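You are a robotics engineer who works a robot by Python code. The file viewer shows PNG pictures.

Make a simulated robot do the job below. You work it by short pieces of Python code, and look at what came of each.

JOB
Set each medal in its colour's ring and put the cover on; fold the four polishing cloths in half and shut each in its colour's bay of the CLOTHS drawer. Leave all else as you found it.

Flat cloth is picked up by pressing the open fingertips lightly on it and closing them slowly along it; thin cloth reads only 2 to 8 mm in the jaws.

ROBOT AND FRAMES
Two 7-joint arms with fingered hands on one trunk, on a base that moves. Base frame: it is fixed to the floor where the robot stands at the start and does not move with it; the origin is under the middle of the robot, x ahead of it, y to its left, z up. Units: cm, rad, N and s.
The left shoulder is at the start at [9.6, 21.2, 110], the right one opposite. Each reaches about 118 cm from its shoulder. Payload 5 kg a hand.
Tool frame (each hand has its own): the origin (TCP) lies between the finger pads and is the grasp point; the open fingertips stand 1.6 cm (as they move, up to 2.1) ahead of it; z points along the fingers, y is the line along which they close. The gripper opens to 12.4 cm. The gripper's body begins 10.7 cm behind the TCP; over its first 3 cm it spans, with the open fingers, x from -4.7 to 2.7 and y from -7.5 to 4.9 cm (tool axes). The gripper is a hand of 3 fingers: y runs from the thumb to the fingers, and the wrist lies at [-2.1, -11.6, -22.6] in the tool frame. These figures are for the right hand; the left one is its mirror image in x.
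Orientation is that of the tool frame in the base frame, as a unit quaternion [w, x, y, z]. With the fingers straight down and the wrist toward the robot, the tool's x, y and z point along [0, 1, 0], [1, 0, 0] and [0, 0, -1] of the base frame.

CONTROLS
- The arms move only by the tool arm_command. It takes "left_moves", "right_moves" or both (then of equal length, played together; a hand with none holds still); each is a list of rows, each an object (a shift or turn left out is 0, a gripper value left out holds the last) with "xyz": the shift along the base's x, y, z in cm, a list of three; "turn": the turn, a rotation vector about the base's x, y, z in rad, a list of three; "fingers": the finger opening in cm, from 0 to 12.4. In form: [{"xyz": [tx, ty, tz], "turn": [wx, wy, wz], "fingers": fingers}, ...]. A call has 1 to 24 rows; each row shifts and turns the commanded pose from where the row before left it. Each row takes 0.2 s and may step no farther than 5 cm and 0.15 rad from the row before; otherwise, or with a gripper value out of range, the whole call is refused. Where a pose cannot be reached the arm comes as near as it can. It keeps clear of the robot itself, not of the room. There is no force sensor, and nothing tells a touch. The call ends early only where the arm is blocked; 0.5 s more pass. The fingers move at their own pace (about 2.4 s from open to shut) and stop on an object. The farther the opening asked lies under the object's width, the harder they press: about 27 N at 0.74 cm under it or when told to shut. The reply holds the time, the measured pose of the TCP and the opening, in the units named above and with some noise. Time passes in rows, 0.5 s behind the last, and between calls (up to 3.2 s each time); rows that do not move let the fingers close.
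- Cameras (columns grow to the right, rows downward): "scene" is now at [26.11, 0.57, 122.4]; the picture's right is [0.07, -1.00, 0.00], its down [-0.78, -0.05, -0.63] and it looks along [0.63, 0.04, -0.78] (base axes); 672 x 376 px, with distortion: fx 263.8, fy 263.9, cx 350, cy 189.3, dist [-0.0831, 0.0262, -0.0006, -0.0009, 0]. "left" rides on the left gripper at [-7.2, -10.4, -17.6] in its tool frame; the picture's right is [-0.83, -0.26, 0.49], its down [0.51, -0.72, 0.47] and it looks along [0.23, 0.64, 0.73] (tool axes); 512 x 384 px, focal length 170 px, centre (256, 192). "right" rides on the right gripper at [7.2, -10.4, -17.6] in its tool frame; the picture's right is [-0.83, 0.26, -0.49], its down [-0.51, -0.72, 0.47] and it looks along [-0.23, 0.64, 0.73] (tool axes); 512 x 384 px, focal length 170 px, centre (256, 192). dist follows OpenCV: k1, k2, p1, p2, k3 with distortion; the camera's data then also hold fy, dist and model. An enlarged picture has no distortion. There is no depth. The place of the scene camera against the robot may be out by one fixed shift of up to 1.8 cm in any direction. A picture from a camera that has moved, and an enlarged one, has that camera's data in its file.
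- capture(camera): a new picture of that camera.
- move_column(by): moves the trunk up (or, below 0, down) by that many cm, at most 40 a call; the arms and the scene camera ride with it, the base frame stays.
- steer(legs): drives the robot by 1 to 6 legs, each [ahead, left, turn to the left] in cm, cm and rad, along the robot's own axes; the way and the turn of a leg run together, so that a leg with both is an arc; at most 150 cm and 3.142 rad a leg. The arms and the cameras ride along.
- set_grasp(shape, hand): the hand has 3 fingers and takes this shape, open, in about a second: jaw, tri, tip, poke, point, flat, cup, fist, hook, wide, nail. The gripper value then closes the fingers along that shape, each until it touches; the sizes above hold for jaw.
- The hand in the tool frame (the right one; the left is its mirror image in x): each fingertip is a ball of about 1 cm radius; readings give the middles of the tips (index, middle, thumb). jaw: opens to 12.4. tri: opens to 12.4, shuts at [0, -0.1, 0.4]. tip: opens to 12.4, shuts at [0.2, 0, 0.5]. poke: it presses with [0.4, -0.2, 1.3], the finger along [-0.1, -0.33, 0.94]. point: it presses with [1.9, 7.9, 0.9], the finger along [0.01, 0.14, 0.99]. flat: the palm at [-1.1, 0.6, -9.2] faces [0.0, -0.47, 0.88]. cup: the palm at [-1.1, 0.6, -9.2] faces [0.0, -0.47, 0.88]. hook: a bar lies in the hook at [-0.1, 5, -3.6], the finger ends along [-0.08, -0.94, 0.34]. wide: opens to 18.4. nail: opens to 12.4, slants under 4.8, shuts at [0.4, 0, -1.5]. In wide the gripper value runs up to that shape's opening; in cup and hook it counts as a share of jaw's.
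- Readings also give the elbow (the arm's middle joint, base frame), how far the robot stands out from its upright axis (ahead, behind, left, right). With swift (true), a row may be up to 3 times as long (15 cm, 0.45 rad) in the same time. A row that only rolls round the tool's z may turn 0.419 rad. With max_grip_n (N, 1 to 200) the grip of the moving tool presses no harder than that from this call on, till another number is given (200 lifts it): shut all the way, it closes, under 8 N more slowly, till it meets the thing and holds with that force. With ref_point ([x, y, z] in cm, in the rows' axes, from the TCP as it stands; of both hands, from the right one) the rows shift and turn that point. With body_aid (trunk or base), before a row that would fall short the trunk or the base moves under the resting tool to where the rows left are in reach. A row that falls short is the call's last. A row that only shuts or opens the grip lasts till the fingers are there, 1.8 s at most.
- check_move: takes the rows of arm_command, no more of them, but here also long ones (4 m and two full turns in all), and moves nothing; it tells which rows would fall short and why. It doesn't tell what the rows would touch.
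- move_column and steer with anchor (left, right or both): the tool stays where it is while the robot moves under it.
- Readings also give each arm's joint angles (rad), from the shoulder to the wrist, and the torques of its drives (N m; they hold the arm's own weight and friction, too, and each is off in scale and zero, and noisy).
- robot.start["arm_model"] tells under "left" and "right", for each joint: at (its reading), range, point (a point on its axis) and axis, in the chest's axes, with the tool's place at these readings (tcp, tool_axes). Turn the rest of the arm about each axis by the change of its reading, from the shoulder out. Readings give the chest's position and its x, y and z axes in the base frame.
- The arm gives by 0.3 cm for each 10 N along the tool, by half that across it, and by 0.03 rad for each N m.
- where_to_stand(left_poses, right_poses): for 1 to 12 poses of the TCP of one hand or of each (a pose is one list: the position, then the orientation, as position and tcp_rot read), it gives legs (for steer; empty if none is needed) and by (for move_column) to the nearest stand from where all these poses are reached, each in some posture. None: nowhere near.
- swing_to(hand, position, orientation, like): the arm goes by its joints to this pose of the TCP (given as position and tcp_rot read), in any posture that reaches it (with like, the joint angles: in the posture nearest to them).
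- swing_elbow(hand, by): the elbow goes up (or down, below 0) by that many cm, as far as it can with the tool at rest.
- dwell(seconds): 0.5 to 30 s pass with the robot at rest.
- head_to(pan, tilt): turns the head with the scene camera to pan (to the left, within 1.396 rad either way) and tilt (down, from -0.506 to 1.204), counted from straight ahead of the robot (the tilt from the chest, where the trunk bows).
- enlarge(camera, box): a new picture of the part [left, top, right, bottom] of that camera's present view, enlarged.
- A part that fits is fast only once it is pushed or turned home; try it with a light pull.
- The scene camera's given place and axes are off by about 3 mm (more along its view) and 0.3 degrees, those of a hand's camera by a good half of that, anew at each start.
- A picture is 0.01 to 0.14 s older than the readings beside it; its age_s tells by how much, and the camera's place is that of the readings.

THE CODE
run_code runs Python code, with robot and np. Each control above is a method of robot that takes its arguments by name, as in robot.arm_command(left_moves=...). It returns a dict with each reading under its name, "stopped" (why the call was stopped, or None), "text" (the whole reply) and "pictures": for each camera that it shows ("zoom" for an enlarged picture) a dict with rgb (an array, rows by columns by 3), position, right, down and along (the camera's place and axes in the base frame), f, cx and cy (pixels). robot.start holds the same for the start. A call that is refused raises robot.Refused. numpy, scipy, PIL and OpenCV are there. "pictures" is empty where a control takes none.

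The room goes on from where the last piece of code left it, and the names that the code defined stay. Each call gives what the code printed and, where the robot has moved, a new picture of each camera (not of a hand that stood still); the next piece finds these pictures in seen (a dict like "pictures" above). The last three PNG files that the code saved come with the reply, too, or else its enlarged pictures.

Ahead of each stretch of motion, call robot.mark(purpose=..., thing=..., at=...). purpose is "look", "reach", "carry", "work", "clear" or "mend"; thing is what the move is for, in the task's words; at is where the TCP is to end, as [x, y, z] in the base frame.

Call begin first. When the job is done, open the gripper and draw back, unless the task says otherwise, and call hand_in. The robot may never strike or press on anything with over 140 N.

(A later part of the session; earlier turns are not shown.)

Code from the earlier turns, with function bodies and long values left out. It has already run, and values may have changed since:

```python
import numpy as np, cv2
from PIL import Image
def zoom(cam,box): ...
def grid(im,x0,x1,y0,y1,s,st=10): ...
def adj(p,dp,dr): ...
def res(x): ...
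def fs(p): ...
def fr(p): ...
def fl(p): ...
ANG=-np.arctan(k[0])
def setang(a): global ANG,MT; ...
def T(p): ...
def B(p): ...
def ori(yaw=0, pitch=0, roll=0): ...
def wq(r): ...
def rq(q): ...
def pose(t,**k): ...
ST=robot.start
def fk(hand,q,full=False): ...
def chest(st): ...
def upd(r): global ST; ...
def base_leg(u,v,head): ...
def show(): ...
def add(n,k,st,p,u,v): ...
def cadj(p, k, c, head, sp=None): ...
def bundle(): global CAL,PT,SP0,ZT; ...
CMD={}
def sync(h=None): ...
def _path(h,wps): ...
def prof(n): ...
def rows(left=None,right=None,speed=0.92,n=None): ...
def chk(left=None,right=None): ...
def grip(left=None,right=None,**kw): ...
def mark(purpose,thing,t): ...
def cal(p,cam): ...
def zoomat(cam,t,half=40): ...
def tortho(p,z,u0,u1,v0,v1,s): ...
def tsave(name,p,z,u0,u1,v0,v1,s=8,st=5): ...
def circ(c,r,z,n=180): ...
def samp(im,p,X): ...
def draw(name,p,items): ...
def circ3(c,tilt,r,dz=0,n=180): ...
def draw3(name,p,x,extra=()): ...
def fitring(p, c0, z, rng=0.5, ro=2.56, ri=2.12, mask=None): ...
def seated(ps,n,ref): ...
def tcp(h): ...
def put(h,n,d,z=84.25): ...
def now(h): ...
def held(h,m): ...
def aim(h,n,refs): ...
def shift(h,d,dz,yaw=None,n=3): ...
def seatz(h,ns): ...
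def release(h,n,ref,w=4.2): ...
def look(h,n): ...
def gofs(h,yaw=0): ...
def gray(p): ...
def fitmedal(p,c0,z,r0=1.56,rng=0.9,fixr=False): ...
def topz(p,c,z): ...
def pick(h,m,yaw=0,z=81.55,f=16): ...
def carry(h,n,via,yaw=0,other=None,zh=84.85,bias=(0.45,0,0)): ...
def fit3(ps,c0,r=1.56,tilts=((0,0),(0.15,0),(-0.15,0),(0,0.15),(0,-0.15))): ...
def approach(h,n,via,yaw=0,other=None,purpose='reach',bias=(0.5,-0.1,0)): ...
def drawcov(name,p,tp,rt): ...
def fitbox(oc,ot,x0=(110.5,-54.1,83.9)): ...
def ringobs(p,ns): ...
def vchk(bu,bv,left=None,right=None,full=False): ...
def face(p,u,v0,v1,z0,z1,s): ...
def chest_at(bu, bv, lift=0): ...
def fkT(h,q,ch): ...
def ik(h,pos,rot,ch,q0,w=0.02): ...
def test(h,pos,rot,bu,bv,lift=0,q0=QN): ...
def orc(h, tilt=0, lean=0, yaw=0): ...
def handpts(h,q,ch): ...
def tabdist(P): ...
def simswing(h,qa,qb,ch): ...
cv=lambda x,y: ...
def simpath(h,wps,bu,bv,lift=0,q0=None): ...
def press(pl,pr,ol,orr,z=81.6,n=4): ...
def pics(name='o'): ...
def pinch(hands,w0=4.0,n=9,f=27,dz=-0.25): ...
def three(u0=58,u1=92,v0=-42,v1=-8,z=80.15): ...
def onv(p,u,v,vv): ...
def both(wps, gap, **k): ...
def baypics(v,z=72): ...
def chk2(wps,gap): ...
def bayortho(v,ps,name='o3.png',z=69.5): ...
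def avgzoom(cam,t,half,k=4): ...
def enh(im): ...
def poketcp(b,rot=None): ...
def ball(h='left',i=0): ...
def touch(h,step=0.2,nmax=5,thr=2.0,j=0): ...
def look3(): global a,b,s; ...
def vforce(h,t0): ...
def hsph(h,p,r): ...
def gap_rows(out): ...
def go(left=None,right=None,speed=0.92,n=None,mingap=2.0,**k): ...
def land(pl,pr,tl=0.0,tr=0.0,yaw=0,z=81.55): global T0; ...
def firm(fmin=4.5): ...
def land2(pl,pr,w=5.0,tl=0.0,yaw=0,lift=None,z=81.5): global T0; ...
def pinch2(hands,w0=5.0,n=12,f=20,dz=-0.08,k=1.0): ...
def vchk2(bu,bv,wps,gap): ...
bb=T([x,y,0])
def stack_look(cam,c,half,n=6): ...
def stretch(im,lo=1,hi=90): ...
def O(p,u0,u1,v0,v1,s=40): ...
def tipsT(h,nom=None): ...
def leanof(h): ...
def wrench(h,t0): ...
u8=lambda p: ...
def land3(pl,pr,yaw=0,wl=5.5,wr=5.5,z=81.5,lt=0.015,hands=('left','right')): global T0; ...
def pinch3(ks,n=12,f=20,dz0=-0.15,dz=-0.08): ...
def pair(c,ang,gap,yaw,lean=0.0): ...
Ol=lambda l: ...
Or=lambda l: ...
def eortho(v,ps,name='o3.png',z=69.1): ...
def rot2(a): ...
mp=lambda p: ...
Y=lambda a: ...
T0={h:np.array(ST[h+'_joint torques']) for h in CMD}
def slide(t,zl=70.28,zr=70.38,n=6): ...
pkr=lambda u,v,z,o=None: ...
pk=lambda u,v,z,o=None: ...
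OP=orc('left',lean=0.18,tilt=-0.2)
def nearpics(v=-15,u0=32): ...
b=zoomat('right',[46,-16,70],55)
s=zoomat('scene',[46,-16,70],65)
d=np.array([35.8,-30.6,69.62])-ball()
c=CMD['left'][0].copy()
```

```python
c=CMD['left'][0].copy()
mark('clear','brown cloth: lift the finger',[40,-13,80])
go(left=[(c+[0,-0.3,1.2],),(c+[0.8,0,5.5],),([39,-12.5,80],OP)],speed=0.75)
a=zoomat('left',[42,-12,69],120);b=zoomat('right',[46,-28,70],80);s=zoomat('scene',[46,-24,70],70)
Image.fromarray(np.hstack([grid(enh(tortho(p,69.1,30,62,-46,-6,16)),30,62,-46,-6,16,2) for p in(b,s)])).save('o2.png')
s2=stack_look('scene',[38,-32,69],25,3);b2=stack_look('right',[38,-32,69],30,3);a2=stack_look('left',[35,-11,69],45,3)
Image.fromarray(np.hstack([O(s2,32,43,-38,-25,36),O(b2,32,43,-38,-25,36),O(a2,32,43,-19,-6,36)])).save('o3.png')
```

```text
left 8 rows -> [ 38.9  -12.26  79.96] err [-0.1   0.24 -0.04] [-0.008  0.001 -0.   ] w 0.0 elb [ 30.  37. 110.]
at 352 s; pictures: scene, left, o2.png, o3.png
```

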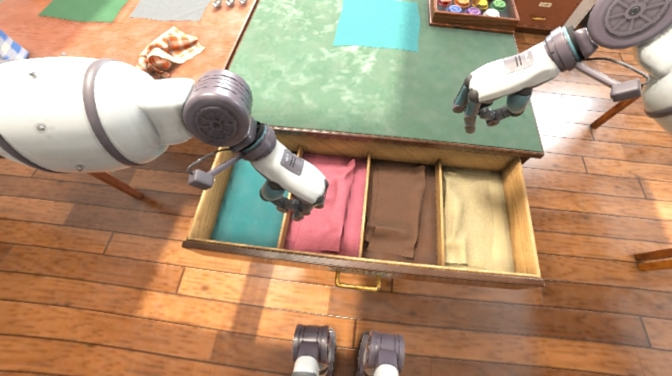

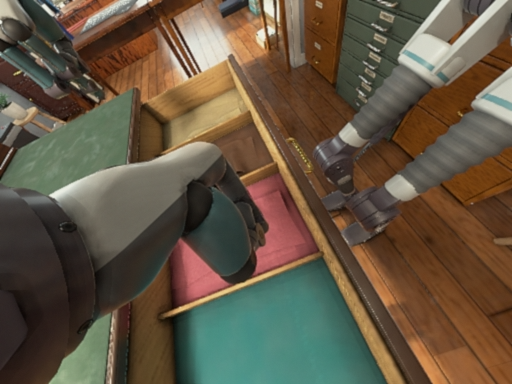

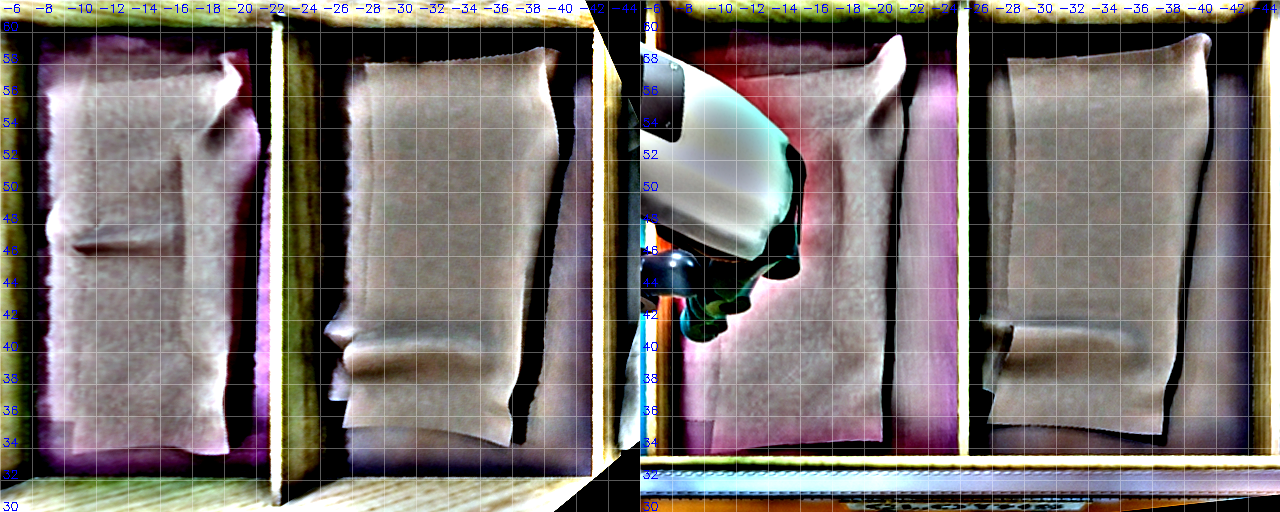

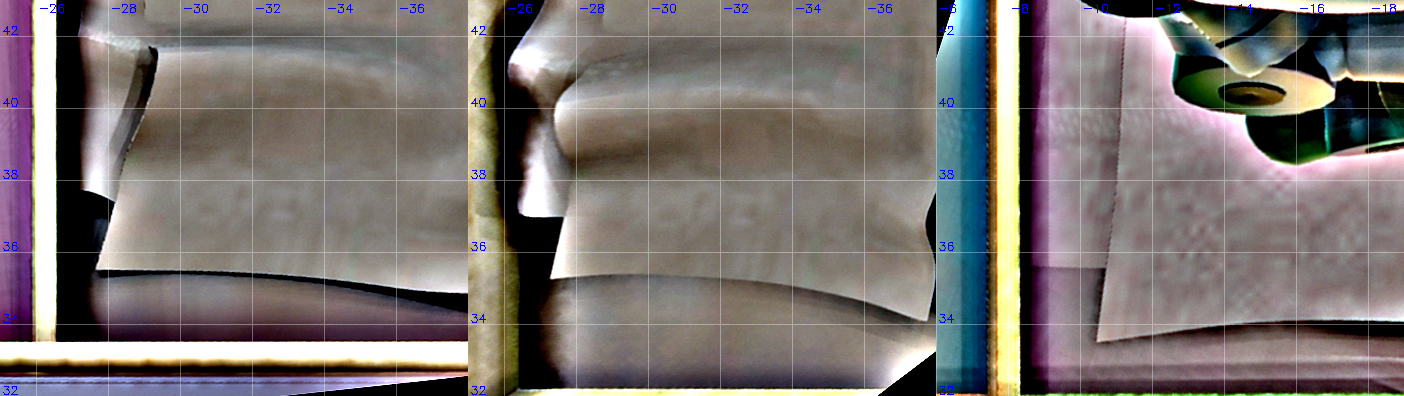

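```python
OP=orc('left',lean=0.18,tilt=-0.24)
mark('mend','pink cloth: slide its top corner the last bit',pk(34.5,-10,69.9))
go(left=[(pk(35.4,-11.6,75),OP),(pk(34.5,-11.6,71.1),OP)],n=5)
T0['left']=np.array(ST['left_joint torques']);print(ball().round(2))
d=np.array([34.35,-11.5,69.62])-ball();c=CMD['left'][0].copy()
go(left=[(c+d,)],n=3);print(ball().round(2),wrench('left',T0['left'])[0],ST['left_fingertips'])
if wrench('left',T0['left'])[0][2]<5:
    go(left=[(CMD['left'][0]+[0,0,-0.15],)],n=1);print(ball().round(2),wrench('left',T0['left'])[0],ST['left_fingertips'])
c=CMD['left'][0].copy()
go(left=[(c+[0.3,1.7,0.0],)],n=5);print(ball().round(2),wrench('left',T0['left'])[0],ST['left_fingertips'])
c=CMD['left'][0].copy()
mark('clear','pink cloth: lift the finger',[50,-10,87])
go(left=[(c+[0,-0.3,1.2],),(c+[1.2,0,5.5],),([43,-10,83],orc('left',lean=0.05,tilt=-0.1))],speed=0.75)
a2=stack_look('left',[35,-11,69],40,3);s2=stack_look('scene',[38,-12,69],25,3);b2=stack_look('right',[38,-12,69],25,3)
Image.fromarray(np.hstack([O(p,32,43,-19,-6,36) for p in (a2,s2,b2)])).save('o3.png')
```

```text
left 5 rows -> [ 34.86 -11.45  71.31] err [-0.16  0.1  -0.04] [-0.002  0.001 -0.001] w 0.0 elb [ 29.  37. 106.]
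[ 34.15 -11.49  71.07]
left 3 rows -> [ 34.98 -11.57  70.17] err [-0.24 -0.02  0.27] [-0.005 -0.001 -0.001] w 0.0 elb [ 29.  36. 106.]
[ 34.37 -11.63  69.96] [-0.4 -3.   7.3] [[-0.48, 0.02, 0.45], [1.21, -0.39, -5.71], [-0.79, -0.48, -4.96]]
left 5 rows -> [ 35.33 -10.01  70.25] err [-0.19 -0.16  0.35] [-0.007 -0.001 -0.001] w 0.0 elb [ 28.  37. 107.]
[ 34.87 -10.11  70.  ] [-0.4 -4.   9.6] [[-0.39, 0.18, 0.45], [1.21, -0.39, -5.71], [-0.85, -0.53, -4.98]]
left 6 rows -> [42.81 -9.79 82.92] err [-0.19  0.21 -0.08] [-0.002  0.003  0.004] w 0.0 elb [ 26.  39. 112.]
at 358 s; pictures: scene, left, o3.png
```

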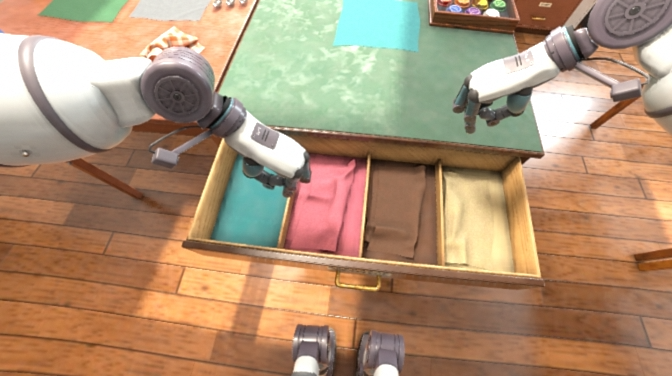

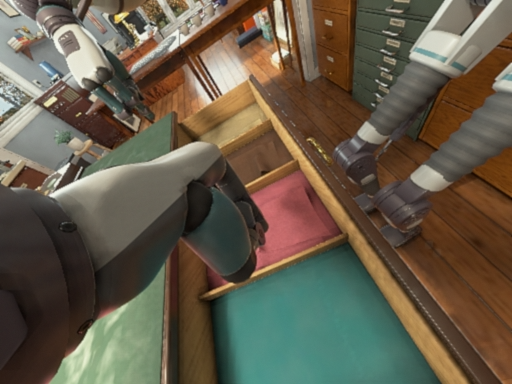

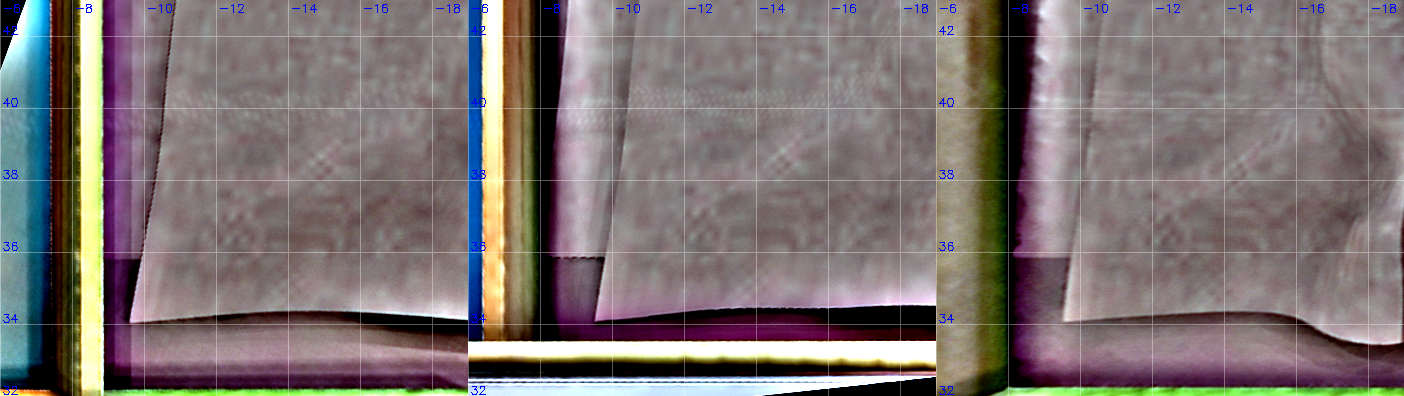

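```python
LT=0.015
mark('reach','teal cloth',[103.7,-25,84])
upd(robot.set_grasp(shape='jaw',hand='left'));upd(robot.set_grasp(shape='jaw',hand='right'))
for h in CMD:CMD[h][2]=ST[h+'_grip_width']
print(CMD['left'][2],CMD['right'][2])
OL=orc('left',lean=-LT);OR_=orc('right',lean=LT)
L_=[([52,-10,88],OL,9),([80,-14,89],OL,5.4),([96.7,-17.3,87],OL,5.4)]
R_=[([60,-43,89],OR_,9),([69,-28,89],OR_,5.4),([80,-17.3,87],OR_,5.4)]
print(vchk(bb[0],bb[1],left=L_,right=R_));print(gap_rows(rows(L_,R_,0.9,None)[0]).round(0))
print(vchk(17,-34,left=[([112.2,-25,87],OL),([112.2,-25,81.3],),([112.2,-22,81.3],),([112.2,-25,95.5],)],right=[([95.5,-25,87],OR_),([95.5,-25,81.3],),([95.5,-28,81.3],),([95.5,-25,95.5],)]))
s=zoomat('scene',[104,-25,80],40);Image.fromarray(grid(tortho(s,80.15,87,121,-42,-8,18),87,121,-42,-8,18,2)).save('o2.png')
```

```text
11.73 11.69
every row is in reach
[25. 24. 21. 18. 14. 10.  7.  5.  4.  5.  6.  7.  8.  9.]
every row is in reach
at 359 s; pictures: scene, right, left, o2.png
```

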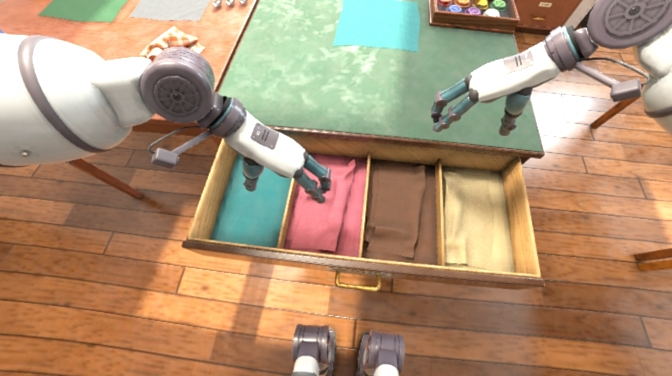

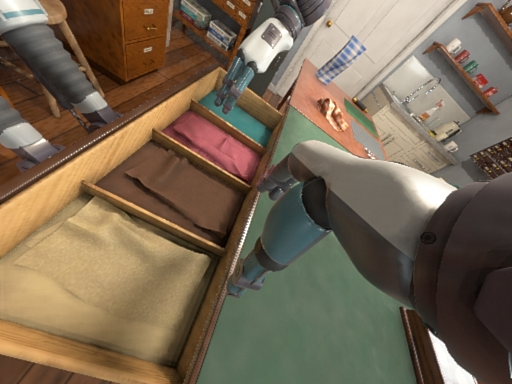

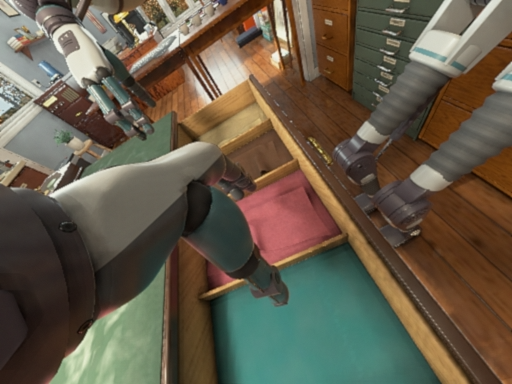

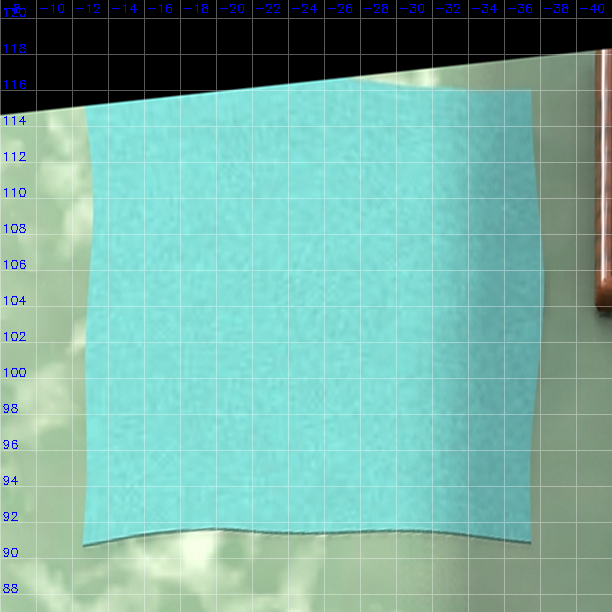

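```python
L_=[([53,-10,88],OL,9),([83,-13,89],OL,5.4),([96.7,-17.3,87],OL,5.4)]
go(left=L_,right=R_,speed=0.9)
upd(robot.steer(legs=[base_leg(17,-34,ANG)]));sync()
x,y,_=ST['robot x, y, heading'];bb=T([x,y,0]);print(bb,ST['robot x, y, heading'],ST['stopped'])
for h in CMD:print(h,now(h)[0].round(2),ST[h+'_grip_width'],CMD[h][2])
go(left=[([112.3,-25.0,83.2],OL,5.4)],right=[([95.5,-24.9,83.2],OR_,5.4)],n=3)
three(87,121,-42,-8)
```

```text
left 14 rows -> [ 96.57 -17.04  87.12] err [-0.13  0.26  0.12] [-0.002  0.005 -0.001] w 5.38 elb [ 55.   3. 113.]
right 14 rows -> [ 79.83 -17.26  87.16] err [-0.17  0.04  0.16] [-0.004  0.004  0.005] w 5.88 elb [ 52. -61. 103.]
[ 17.33316876 -33.29396433   0.        ] [28.42, -24.52, 0.374] None
left [112.31 -25.96  87.31] 5.38 5.4
right [ 95.47 -25.98  87.15] 5.42 5.4
left 3 rows -> [112.37 -25.    83.21] err [ 0.07 -0.    0.01] [-0.001  0.001 -0.005] w 5.38 elb [ 71.  -6. 111.]
right 3 rows -> [ 95.41 -24.79  83.15] err [-0.09  0.11 -0.05] [-0.001 -0.001 -0.005] w 5.42 elb [ 66. -67. 101.]
at 368 s; pictures: scene, right, left, o2.png
```

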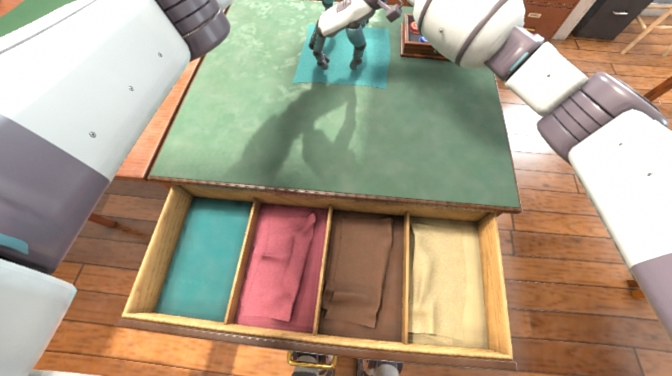

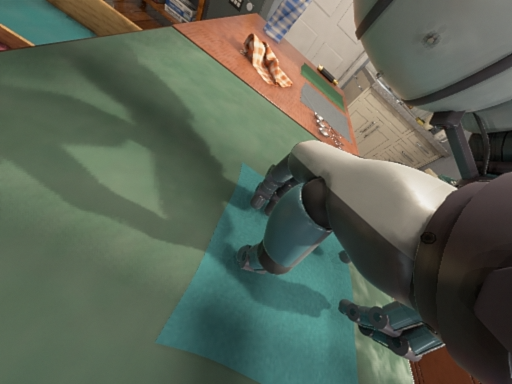

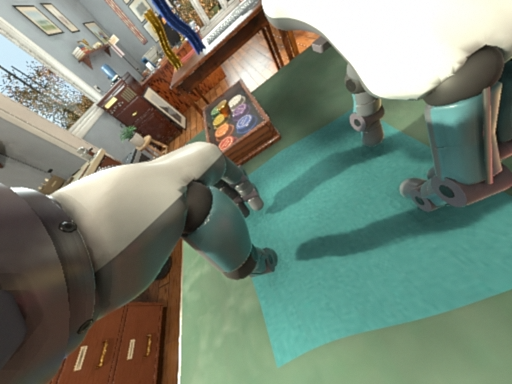

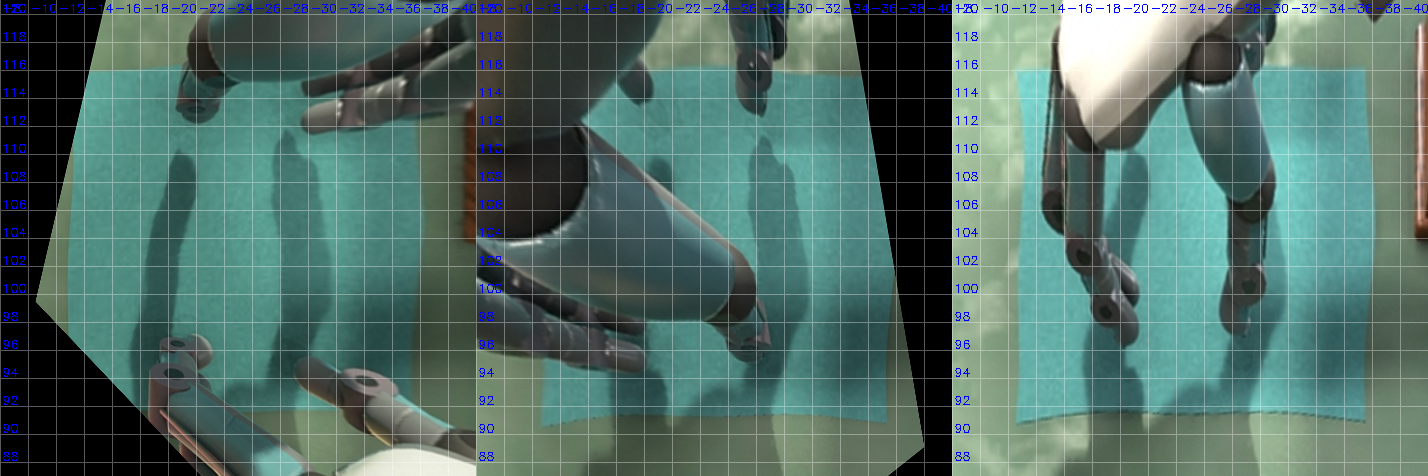

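```python
mark('reach','teal cloth: fingertips on its midline',[103.9,-25.1,81.6])
def land4(pl,pr,w=5.0,z=81.5):
    P={'left':pl,'right':pr};O={'left':OL,'right':OR_};W={}
    for h in CMD:
        T0[h]=np.array(ST[h+'_joint torques'])
        e=CMD[h][0]-now(h)[0];e[2]=0;e=np.clip(e,-0.25,0.25)*0.7
        W[h]=[(np.r_[P[h],82.5]+e,O[h],w),(np.r_[P[h],z]+e,O[h],w)]
    go(**W,n=5)
    for h in CMD:print(h,now(h)[0].round(2),'F',vforce(h,T0[h]),leanof(h),ST[h+'_grip_width'],tipsT(h).round(2).tolist())
land4([112.3,-25.25],[95.6,-24.9])
pics()
```

```text
left 5 rows -> [112.26 -25.32  81.58] err [ 0.03 -0.07  0.08] [ 0.001  0.001 -0.005] w 5.03 elb [ 71.  -7. 110.]
right 5 rows -> [ 95.58 -24.81  81.69] err [-0.11  0.21  0.19] [-0.003 -0.002 -0.003] w 5.03 elb [ 66. -67. 100.]
left [112.2  -25.44  81.67] F 3.2 (0.017, 0.0013, 0.015) 5.03 [[111.39, -28.85, 81.16], [113.7, -28.94, 81.22], [112.19, -21.94, 81.3]]
right [ 95.64 -25.02  81.58] F 1.5 (0.0104, -0.0018, 0.015) 5.03 [[94.83, -21.4, 81.13], [97.14, -21.62, 81.23], [95.61, -28.54, 81.24]]
at 369 s; pictures: scene, right, left, o1.png, o2.png
```

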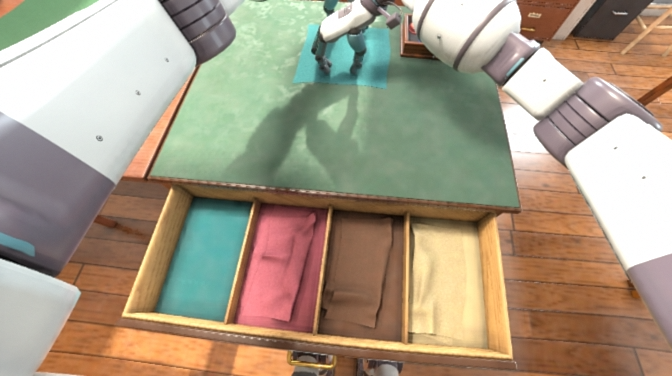

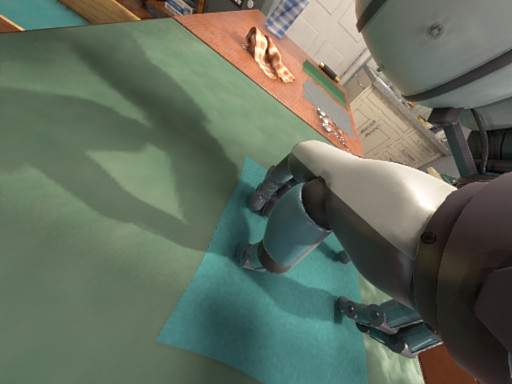

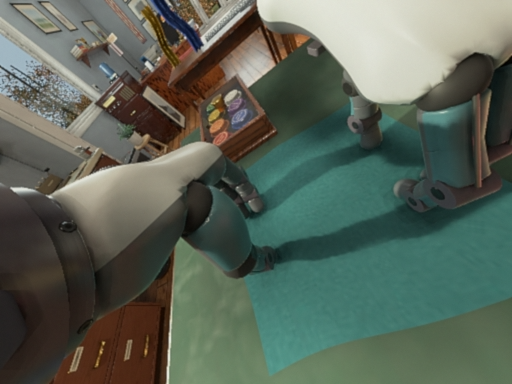

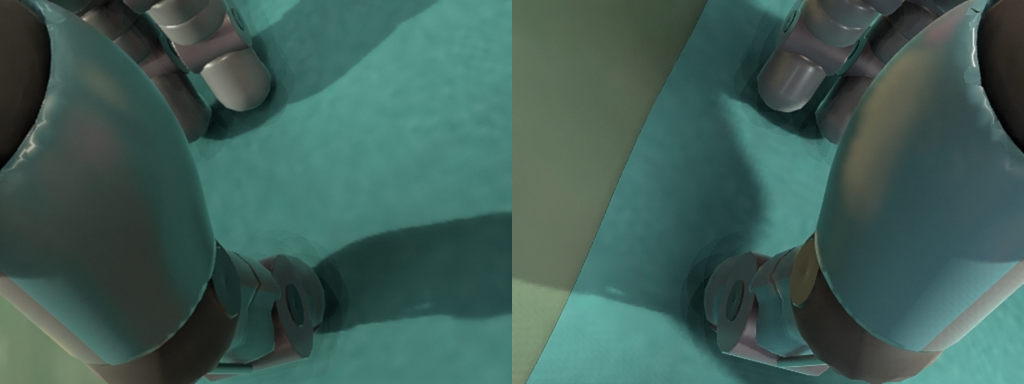

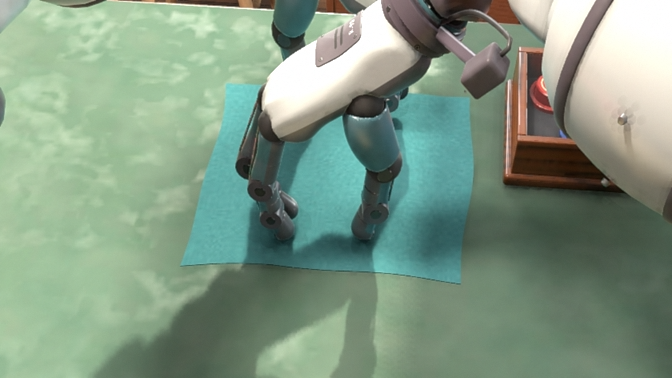

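```python
def pinch4(ks,w1,n=6,f=20,dz0=0.0,dz=0.0,tail=0):
    a={}
    for h,k in ks.items():
        w0=CMD[h][2]
        y=CMD[h][1].apply([0,-1,0]);y[2]=0;st=y/np.linalg.norm(y)*k*((w0-w1)/2)/n+[0,0,dz/n]
        a[h+'_moves']=([{'xyz':[0,0,dz0]}] if dz0 else [])+[{'fingers':float(w),'xyz':[float(x) for x in st]} for w in np.linspace(w0,w1,n+1)[1:]]+[{}]*tail
        CMD[h][0]=CMD[h][0]+T(st)*n+[0,0,dz0];CMD[h][2]=w1
    upd(robot.arm_command(**a,max_grip_n=f))
    for h in ks:print(h,'w',ST[h+'_grip_width'],ST[h+'_fingertips'],now(h)[0].round(2),'F',vforce(h,T0[h]),leanof(h))
mark('work','teal cloth: pinch its midline',[103.9,-25.1,81.4])
pinch4({'left':1.0,'right':1.0},3.0,n=5,dz0=-0.2,dz=-0.03)
pics();three(87,121,-42,-8)
```

```text
left w 2.6 [[-0.83, 2.24, 0.5], [1.51, 2.36, 0.51], [-0.1, -2.05, 0.22]] [112.34 -24.44  81.63] F 6.8 (0.0186, 0.0029, 0.015)
right w 2.81 [[0.79, 2.38, 0.56], [-1.62, 2.49, 0.53], [-0.04, -1.98, 0.3]] [ 95.44 -26.    81.46] F 8.3 (0.0153, -0.0032, 0.015)
at 372 s; pictures: scene, right, left, o1.png, o2.png
```

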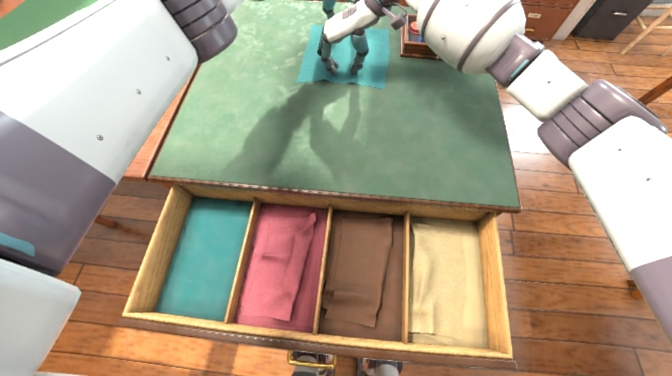

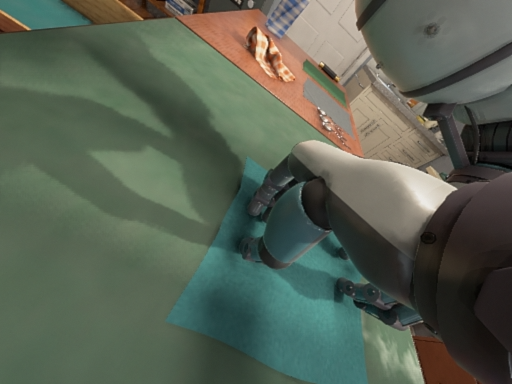

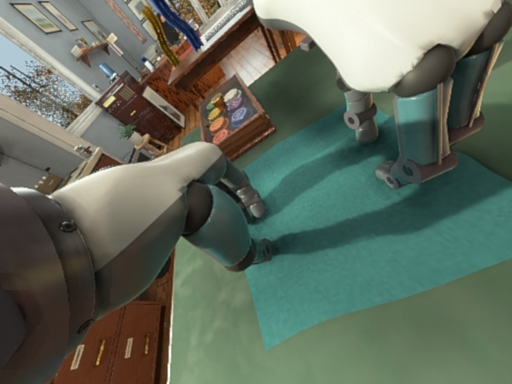

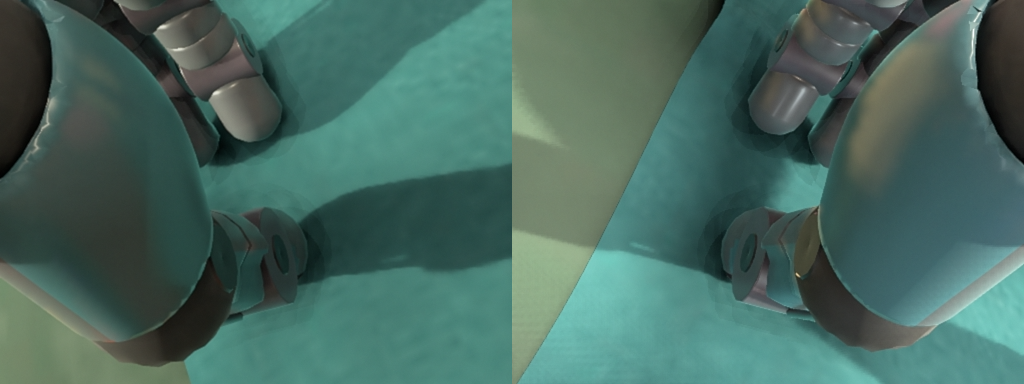

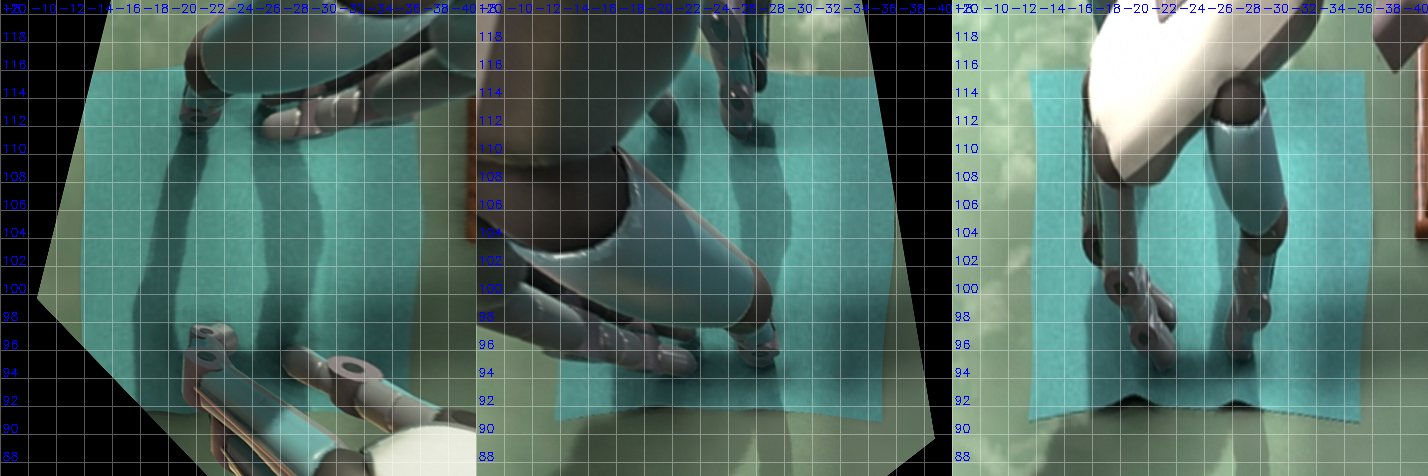

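```python
OL=orc('left',lean=-0.0);OR_=orc('right',lean=0.0)
go(left=[(CMD['left'][0]+[0,0,-0.2],OL)],right=[(CMD['right'][0]+[0,0,-0.15],OR_)],n=1)
for h in CMD:print(h,'w',ST[h+'_grip_width'],ST[h+'_fingertips'],now(h)[0].round(2),'F',vforce(h,T0[h]),leanof(h))
pinch4({'left':1.0,'right':1.0},1.7,n=4)
pics();three(87,121,-42,-8)
```

```text
left 1 rows -> [112.23 -24.54  81.7 ] err [ 0.01 -0.28  0.63] [ 0.001 -0.004 -0.001] w 3.24 elb [ 71.  -6. 110.]
right 1 rows -> [ 95.54 -25.87  81.66] err [-0.15  0.15  0.54] [-0.001 -0.006  0.003] w 2.9 elb [ 66. -68. 100.]
left w 3.24 [[-0.8, 2.44, 0.49], [1.46, 2.48, 0.51], [0.15, -2.65, 0.25]] [112.21 -24.59  81.78] F 12.7 (0.0012, 0.0057, 0.0)
right w 2.9 [[0.82, 2.52, 0.48], [-1.62, 2.49, 0.53], [0.05, -2.73, 0.38]] [ 95.41 -25.82  81.68] F 12.4 (-0.0015, -0.0066, 0.0)
left w 3.22 [[-0.77, 2.42, 0.53], [1.46, 2.48, 0.51], [-0.03, -2.61, 0.33]] [112.16 -24.08  81.71] F 12.2 (0.002, 0.0057, 0.0)
right w 1.36 [[0.85, 1.15, 0.27], [-1.61, 1.5, 0.43], [0.12, -0.81, 0.0]] [ 95.34 -26.63  81.36] F 7.7 (0.0079, -0.0042, 0.0)
at 374 s; pictures: scene, right, left, o1.png, o2.png
```

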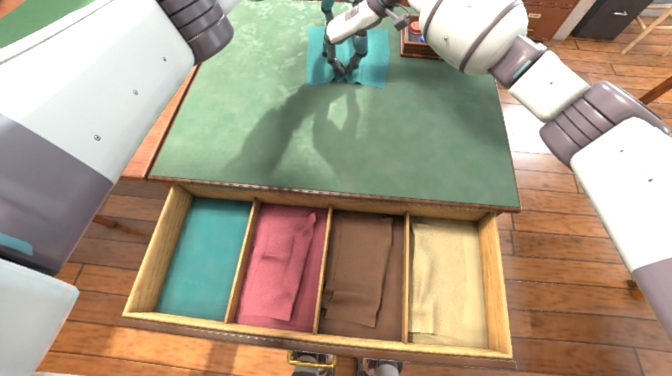

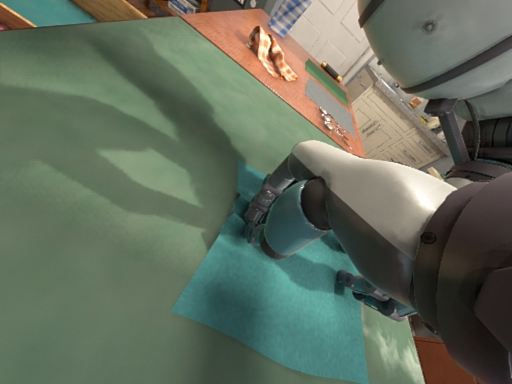

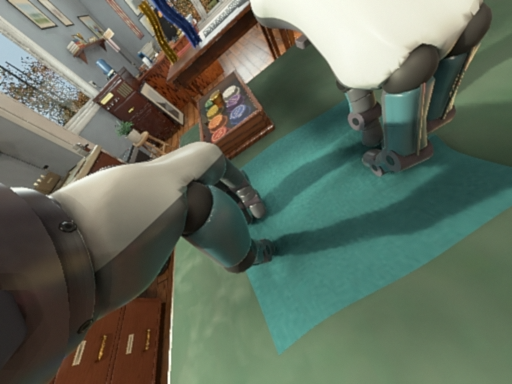

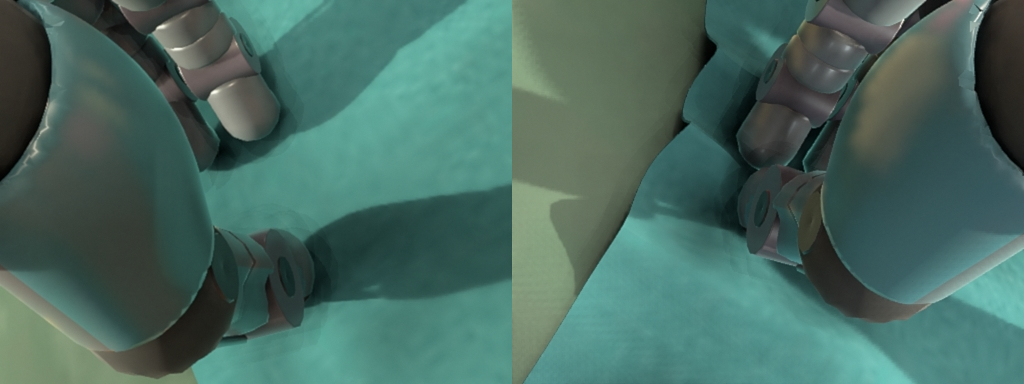

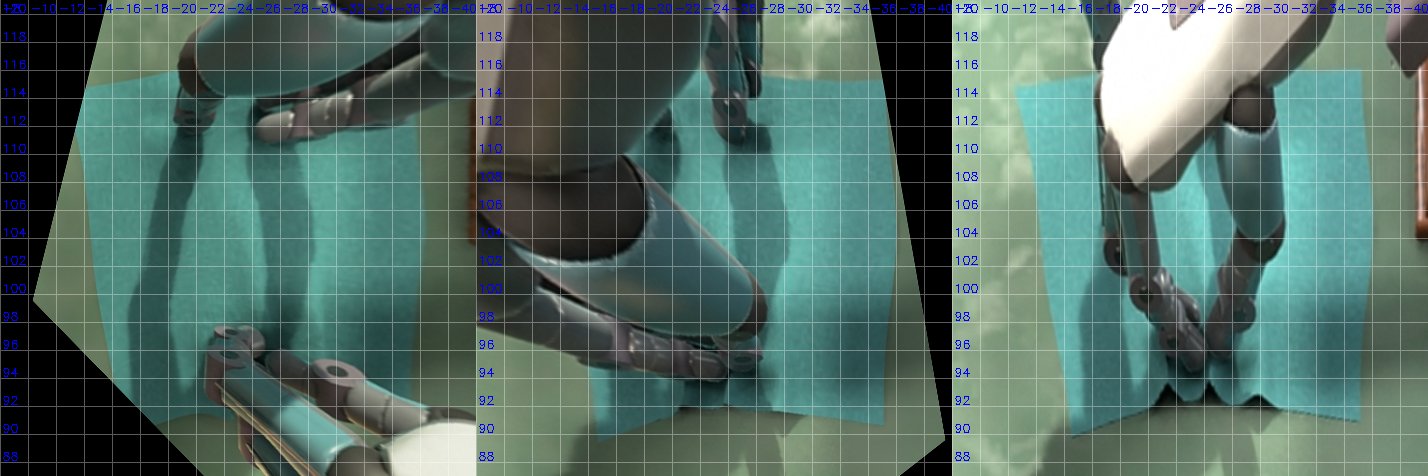

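```python
r=robot.capture(camera='left');print(r['text'][:900])
pics();three(87,121,-42,-8)
p2=stack_look('scene',[95,-26,80.5],22,2);Image.fromarray(np.clip(p2['rgb']*1.3,0,255).astype(np.uint8)).resize((1008,564),Image.BICUBIC).save('o3.png')
```

```text
taken
at 374 s; pictures: o1.png, o2.png, o3.png
```

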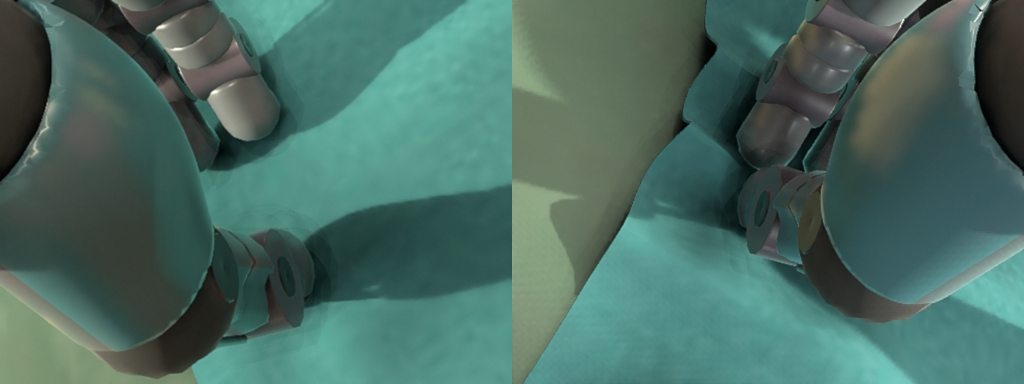

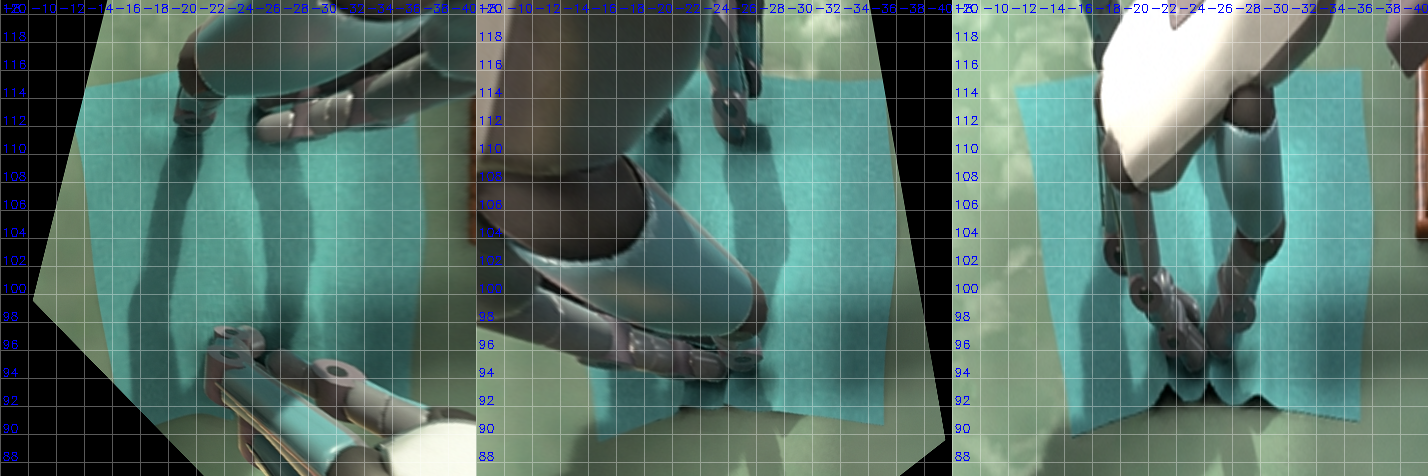

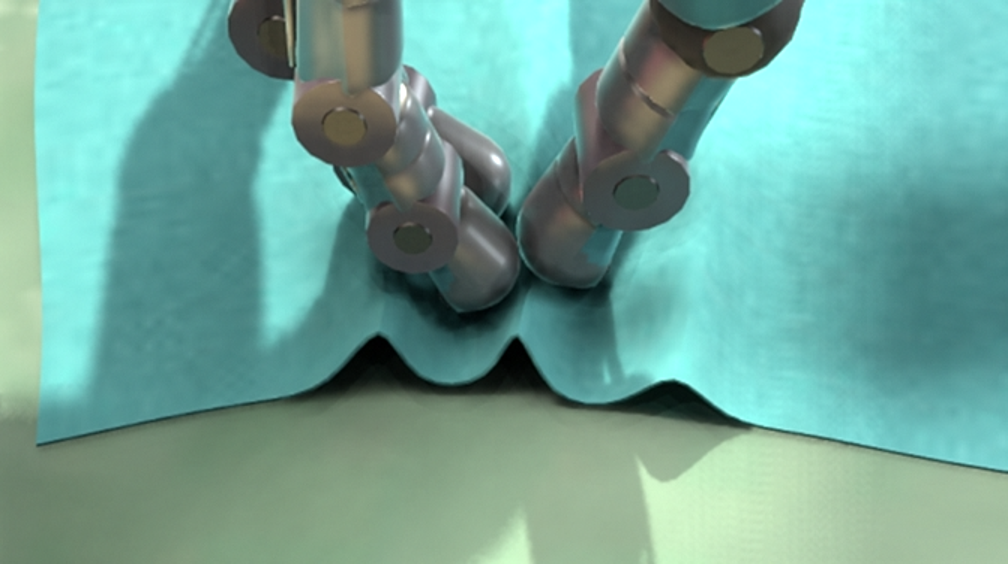

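```python
mark('mend','teal cloth: shut the near pinch, reset the far one',[103.9,-26,83])
upd(robot.arm_command(right_moves=[{'xyz':[0,0,0.15],'fingers':0.0},{},{},{}],left_moves=[{'xyz':[0,0,0.6]},{'xyz':[0,0,0.8]},{'xyz':[float(x) for x in B([0,-0.8,0.3])],'fingers':5.4},{'xyz':[float(x) for x in B([0,-0.8,0.0])]}],max_grip_n=20))
CMD['right'][0]=CMD['right'][0]+[0,0,0.15];CMD['right'][2]=0;CMD['left'][0]=CMD['left'][0]+[0,-1.6,1.7];CMD['left'][2]=5.4
for h in CMD:print(h,'w',ST[h+'_grip_width'],ST[h+'_fingertips'],now(h)[0].round(2),'F',vforce(h,T0[h]))
pics();three(87,121,-42,-8)
p2=stack_look('scene',[95,-26,80.5],22,2);Image.fromarray(np.clip(p2['rgb']*1.3,0,255).astype(np.uint8)).resize((1008,564),Image.BICUBIC).save('o3.png')
```

```text
left w 5.06 [[-0.86, 3.78, 0.57], [1.44, 3.62, 0.47], [0.05, -3.82, 0.39]] [112.37 -25.16  82.79] F -1.3
right w 0.59 [[0.83, 0.86, 0.44], [-1.54, 0.7, 0.22], [0.11, -0.3, -0.04]] [ 95.56 -26.44  81.44] F 7.5
at 376 s; pictures: scene, right, left, o1.png, o2.png, o3.png
```

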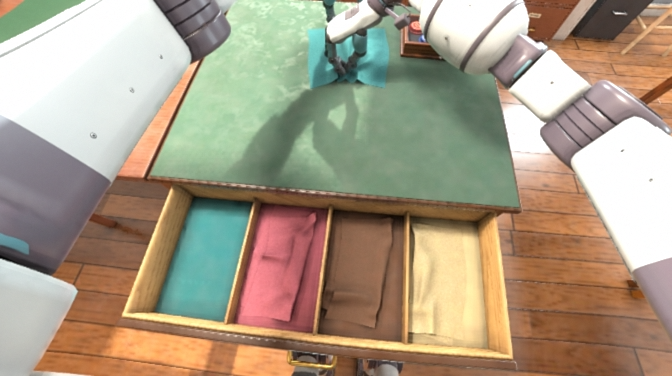

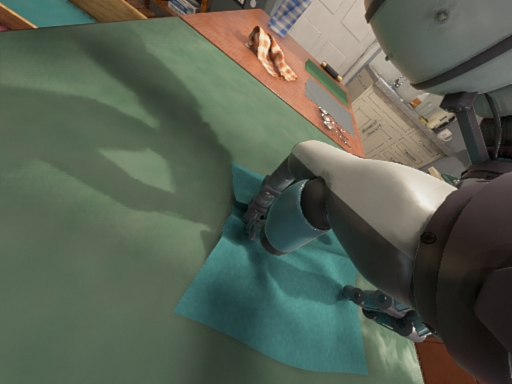

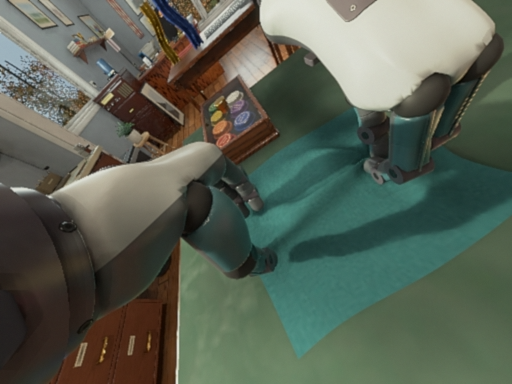

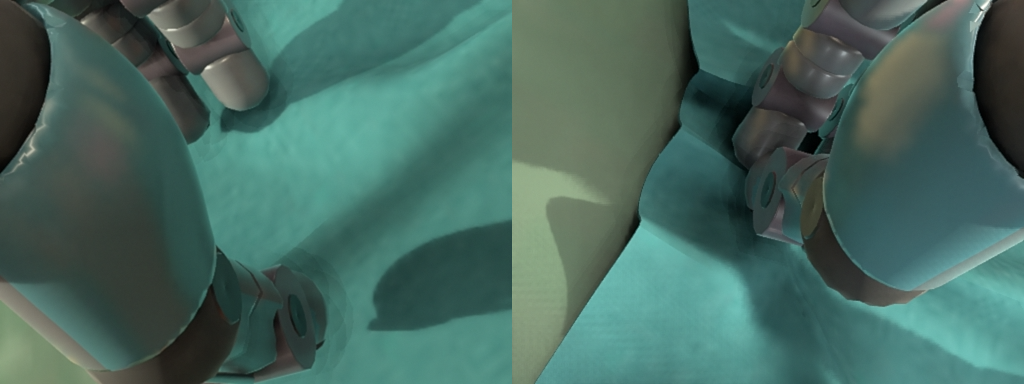

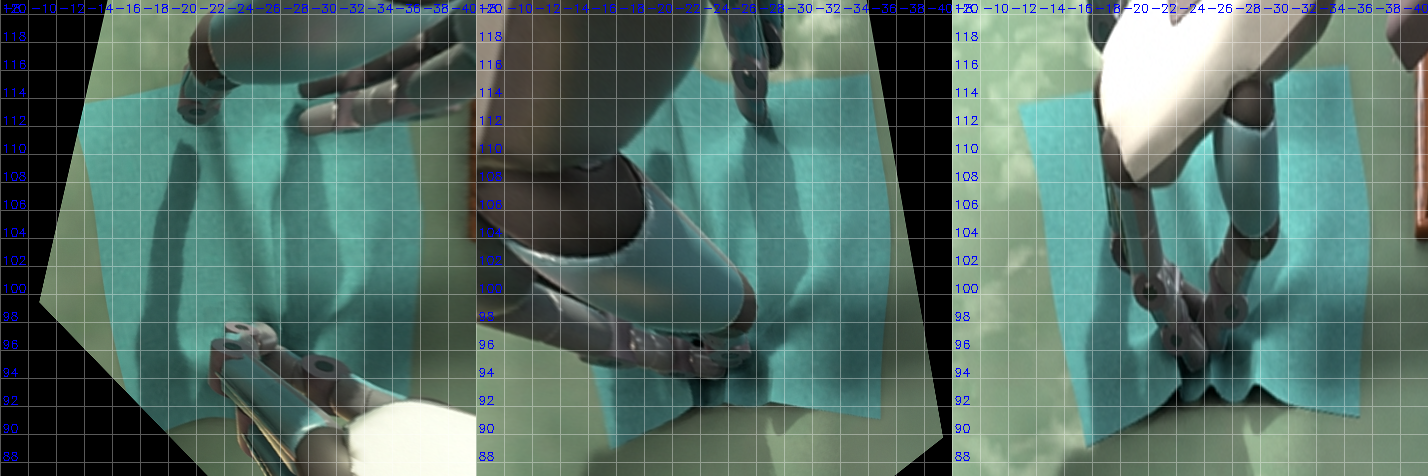

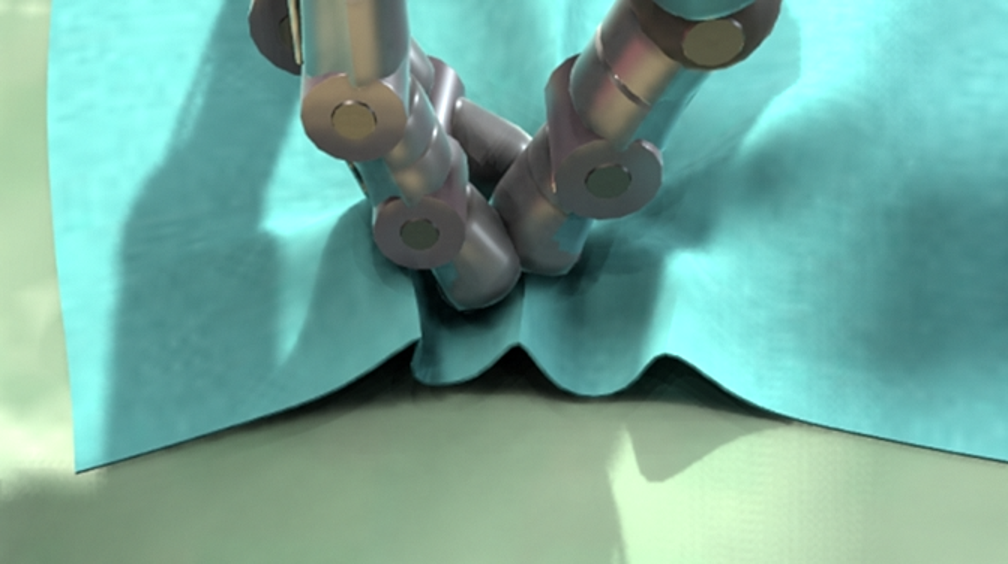

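```python
print(ST['time_s'] if 'time_s' in ST else '',CMD['right'][0].round(2),CMD['left'][0].round(2))
mark('mend','teal cloth: lift the near pinch a little',CMD['right'][0]+[0,0.6,2.4])
c=CMD['right'][0].copy()
upd(robot.arm_command(right_moves=[{'xyz':[0,0,0.6]},{'xyz':[float(x) for x in B([0,0.3,0.9])]},{'xyz':[float(x) for x in B([0,0.3,0.9])]}]))
CMD['right'][0]=c+[0,0.6,2.4]
for h in CMD:print(h,'w',ST[h+'_grip_width'],ST[h+'_fingertips'],now(h)[0].round(2))
pics();three(87,121,-42,-8)
p2=stack_look('scene',[95,-26,80.5],26,2);Image.fromarray(np.clip(p2['rgb']*1.3,0,255).astype(np.uint8)).resize((1008,564),Image.BICUBIC).save('o3.png')
```

```text
375.8 [ 95.69 -26.67  81.27] [112.23 -25.21  82.77]
left w 5.06 [[-0.86, 3.78, 0.57], [1.44, 3.62, 0.47], [0.05, -3.82, 0.39]] [112.43 -25.16  82.71]
right w 0.47 [[0.83, 0.86, 0.44], [-1.62, 0.7, 0.28], [-0.09, -0.23, -0.01]] [ 95.56 -26.27  83.48]
at 377 s; pictures: scene, right, o1.png, o2.png, o3.png
```

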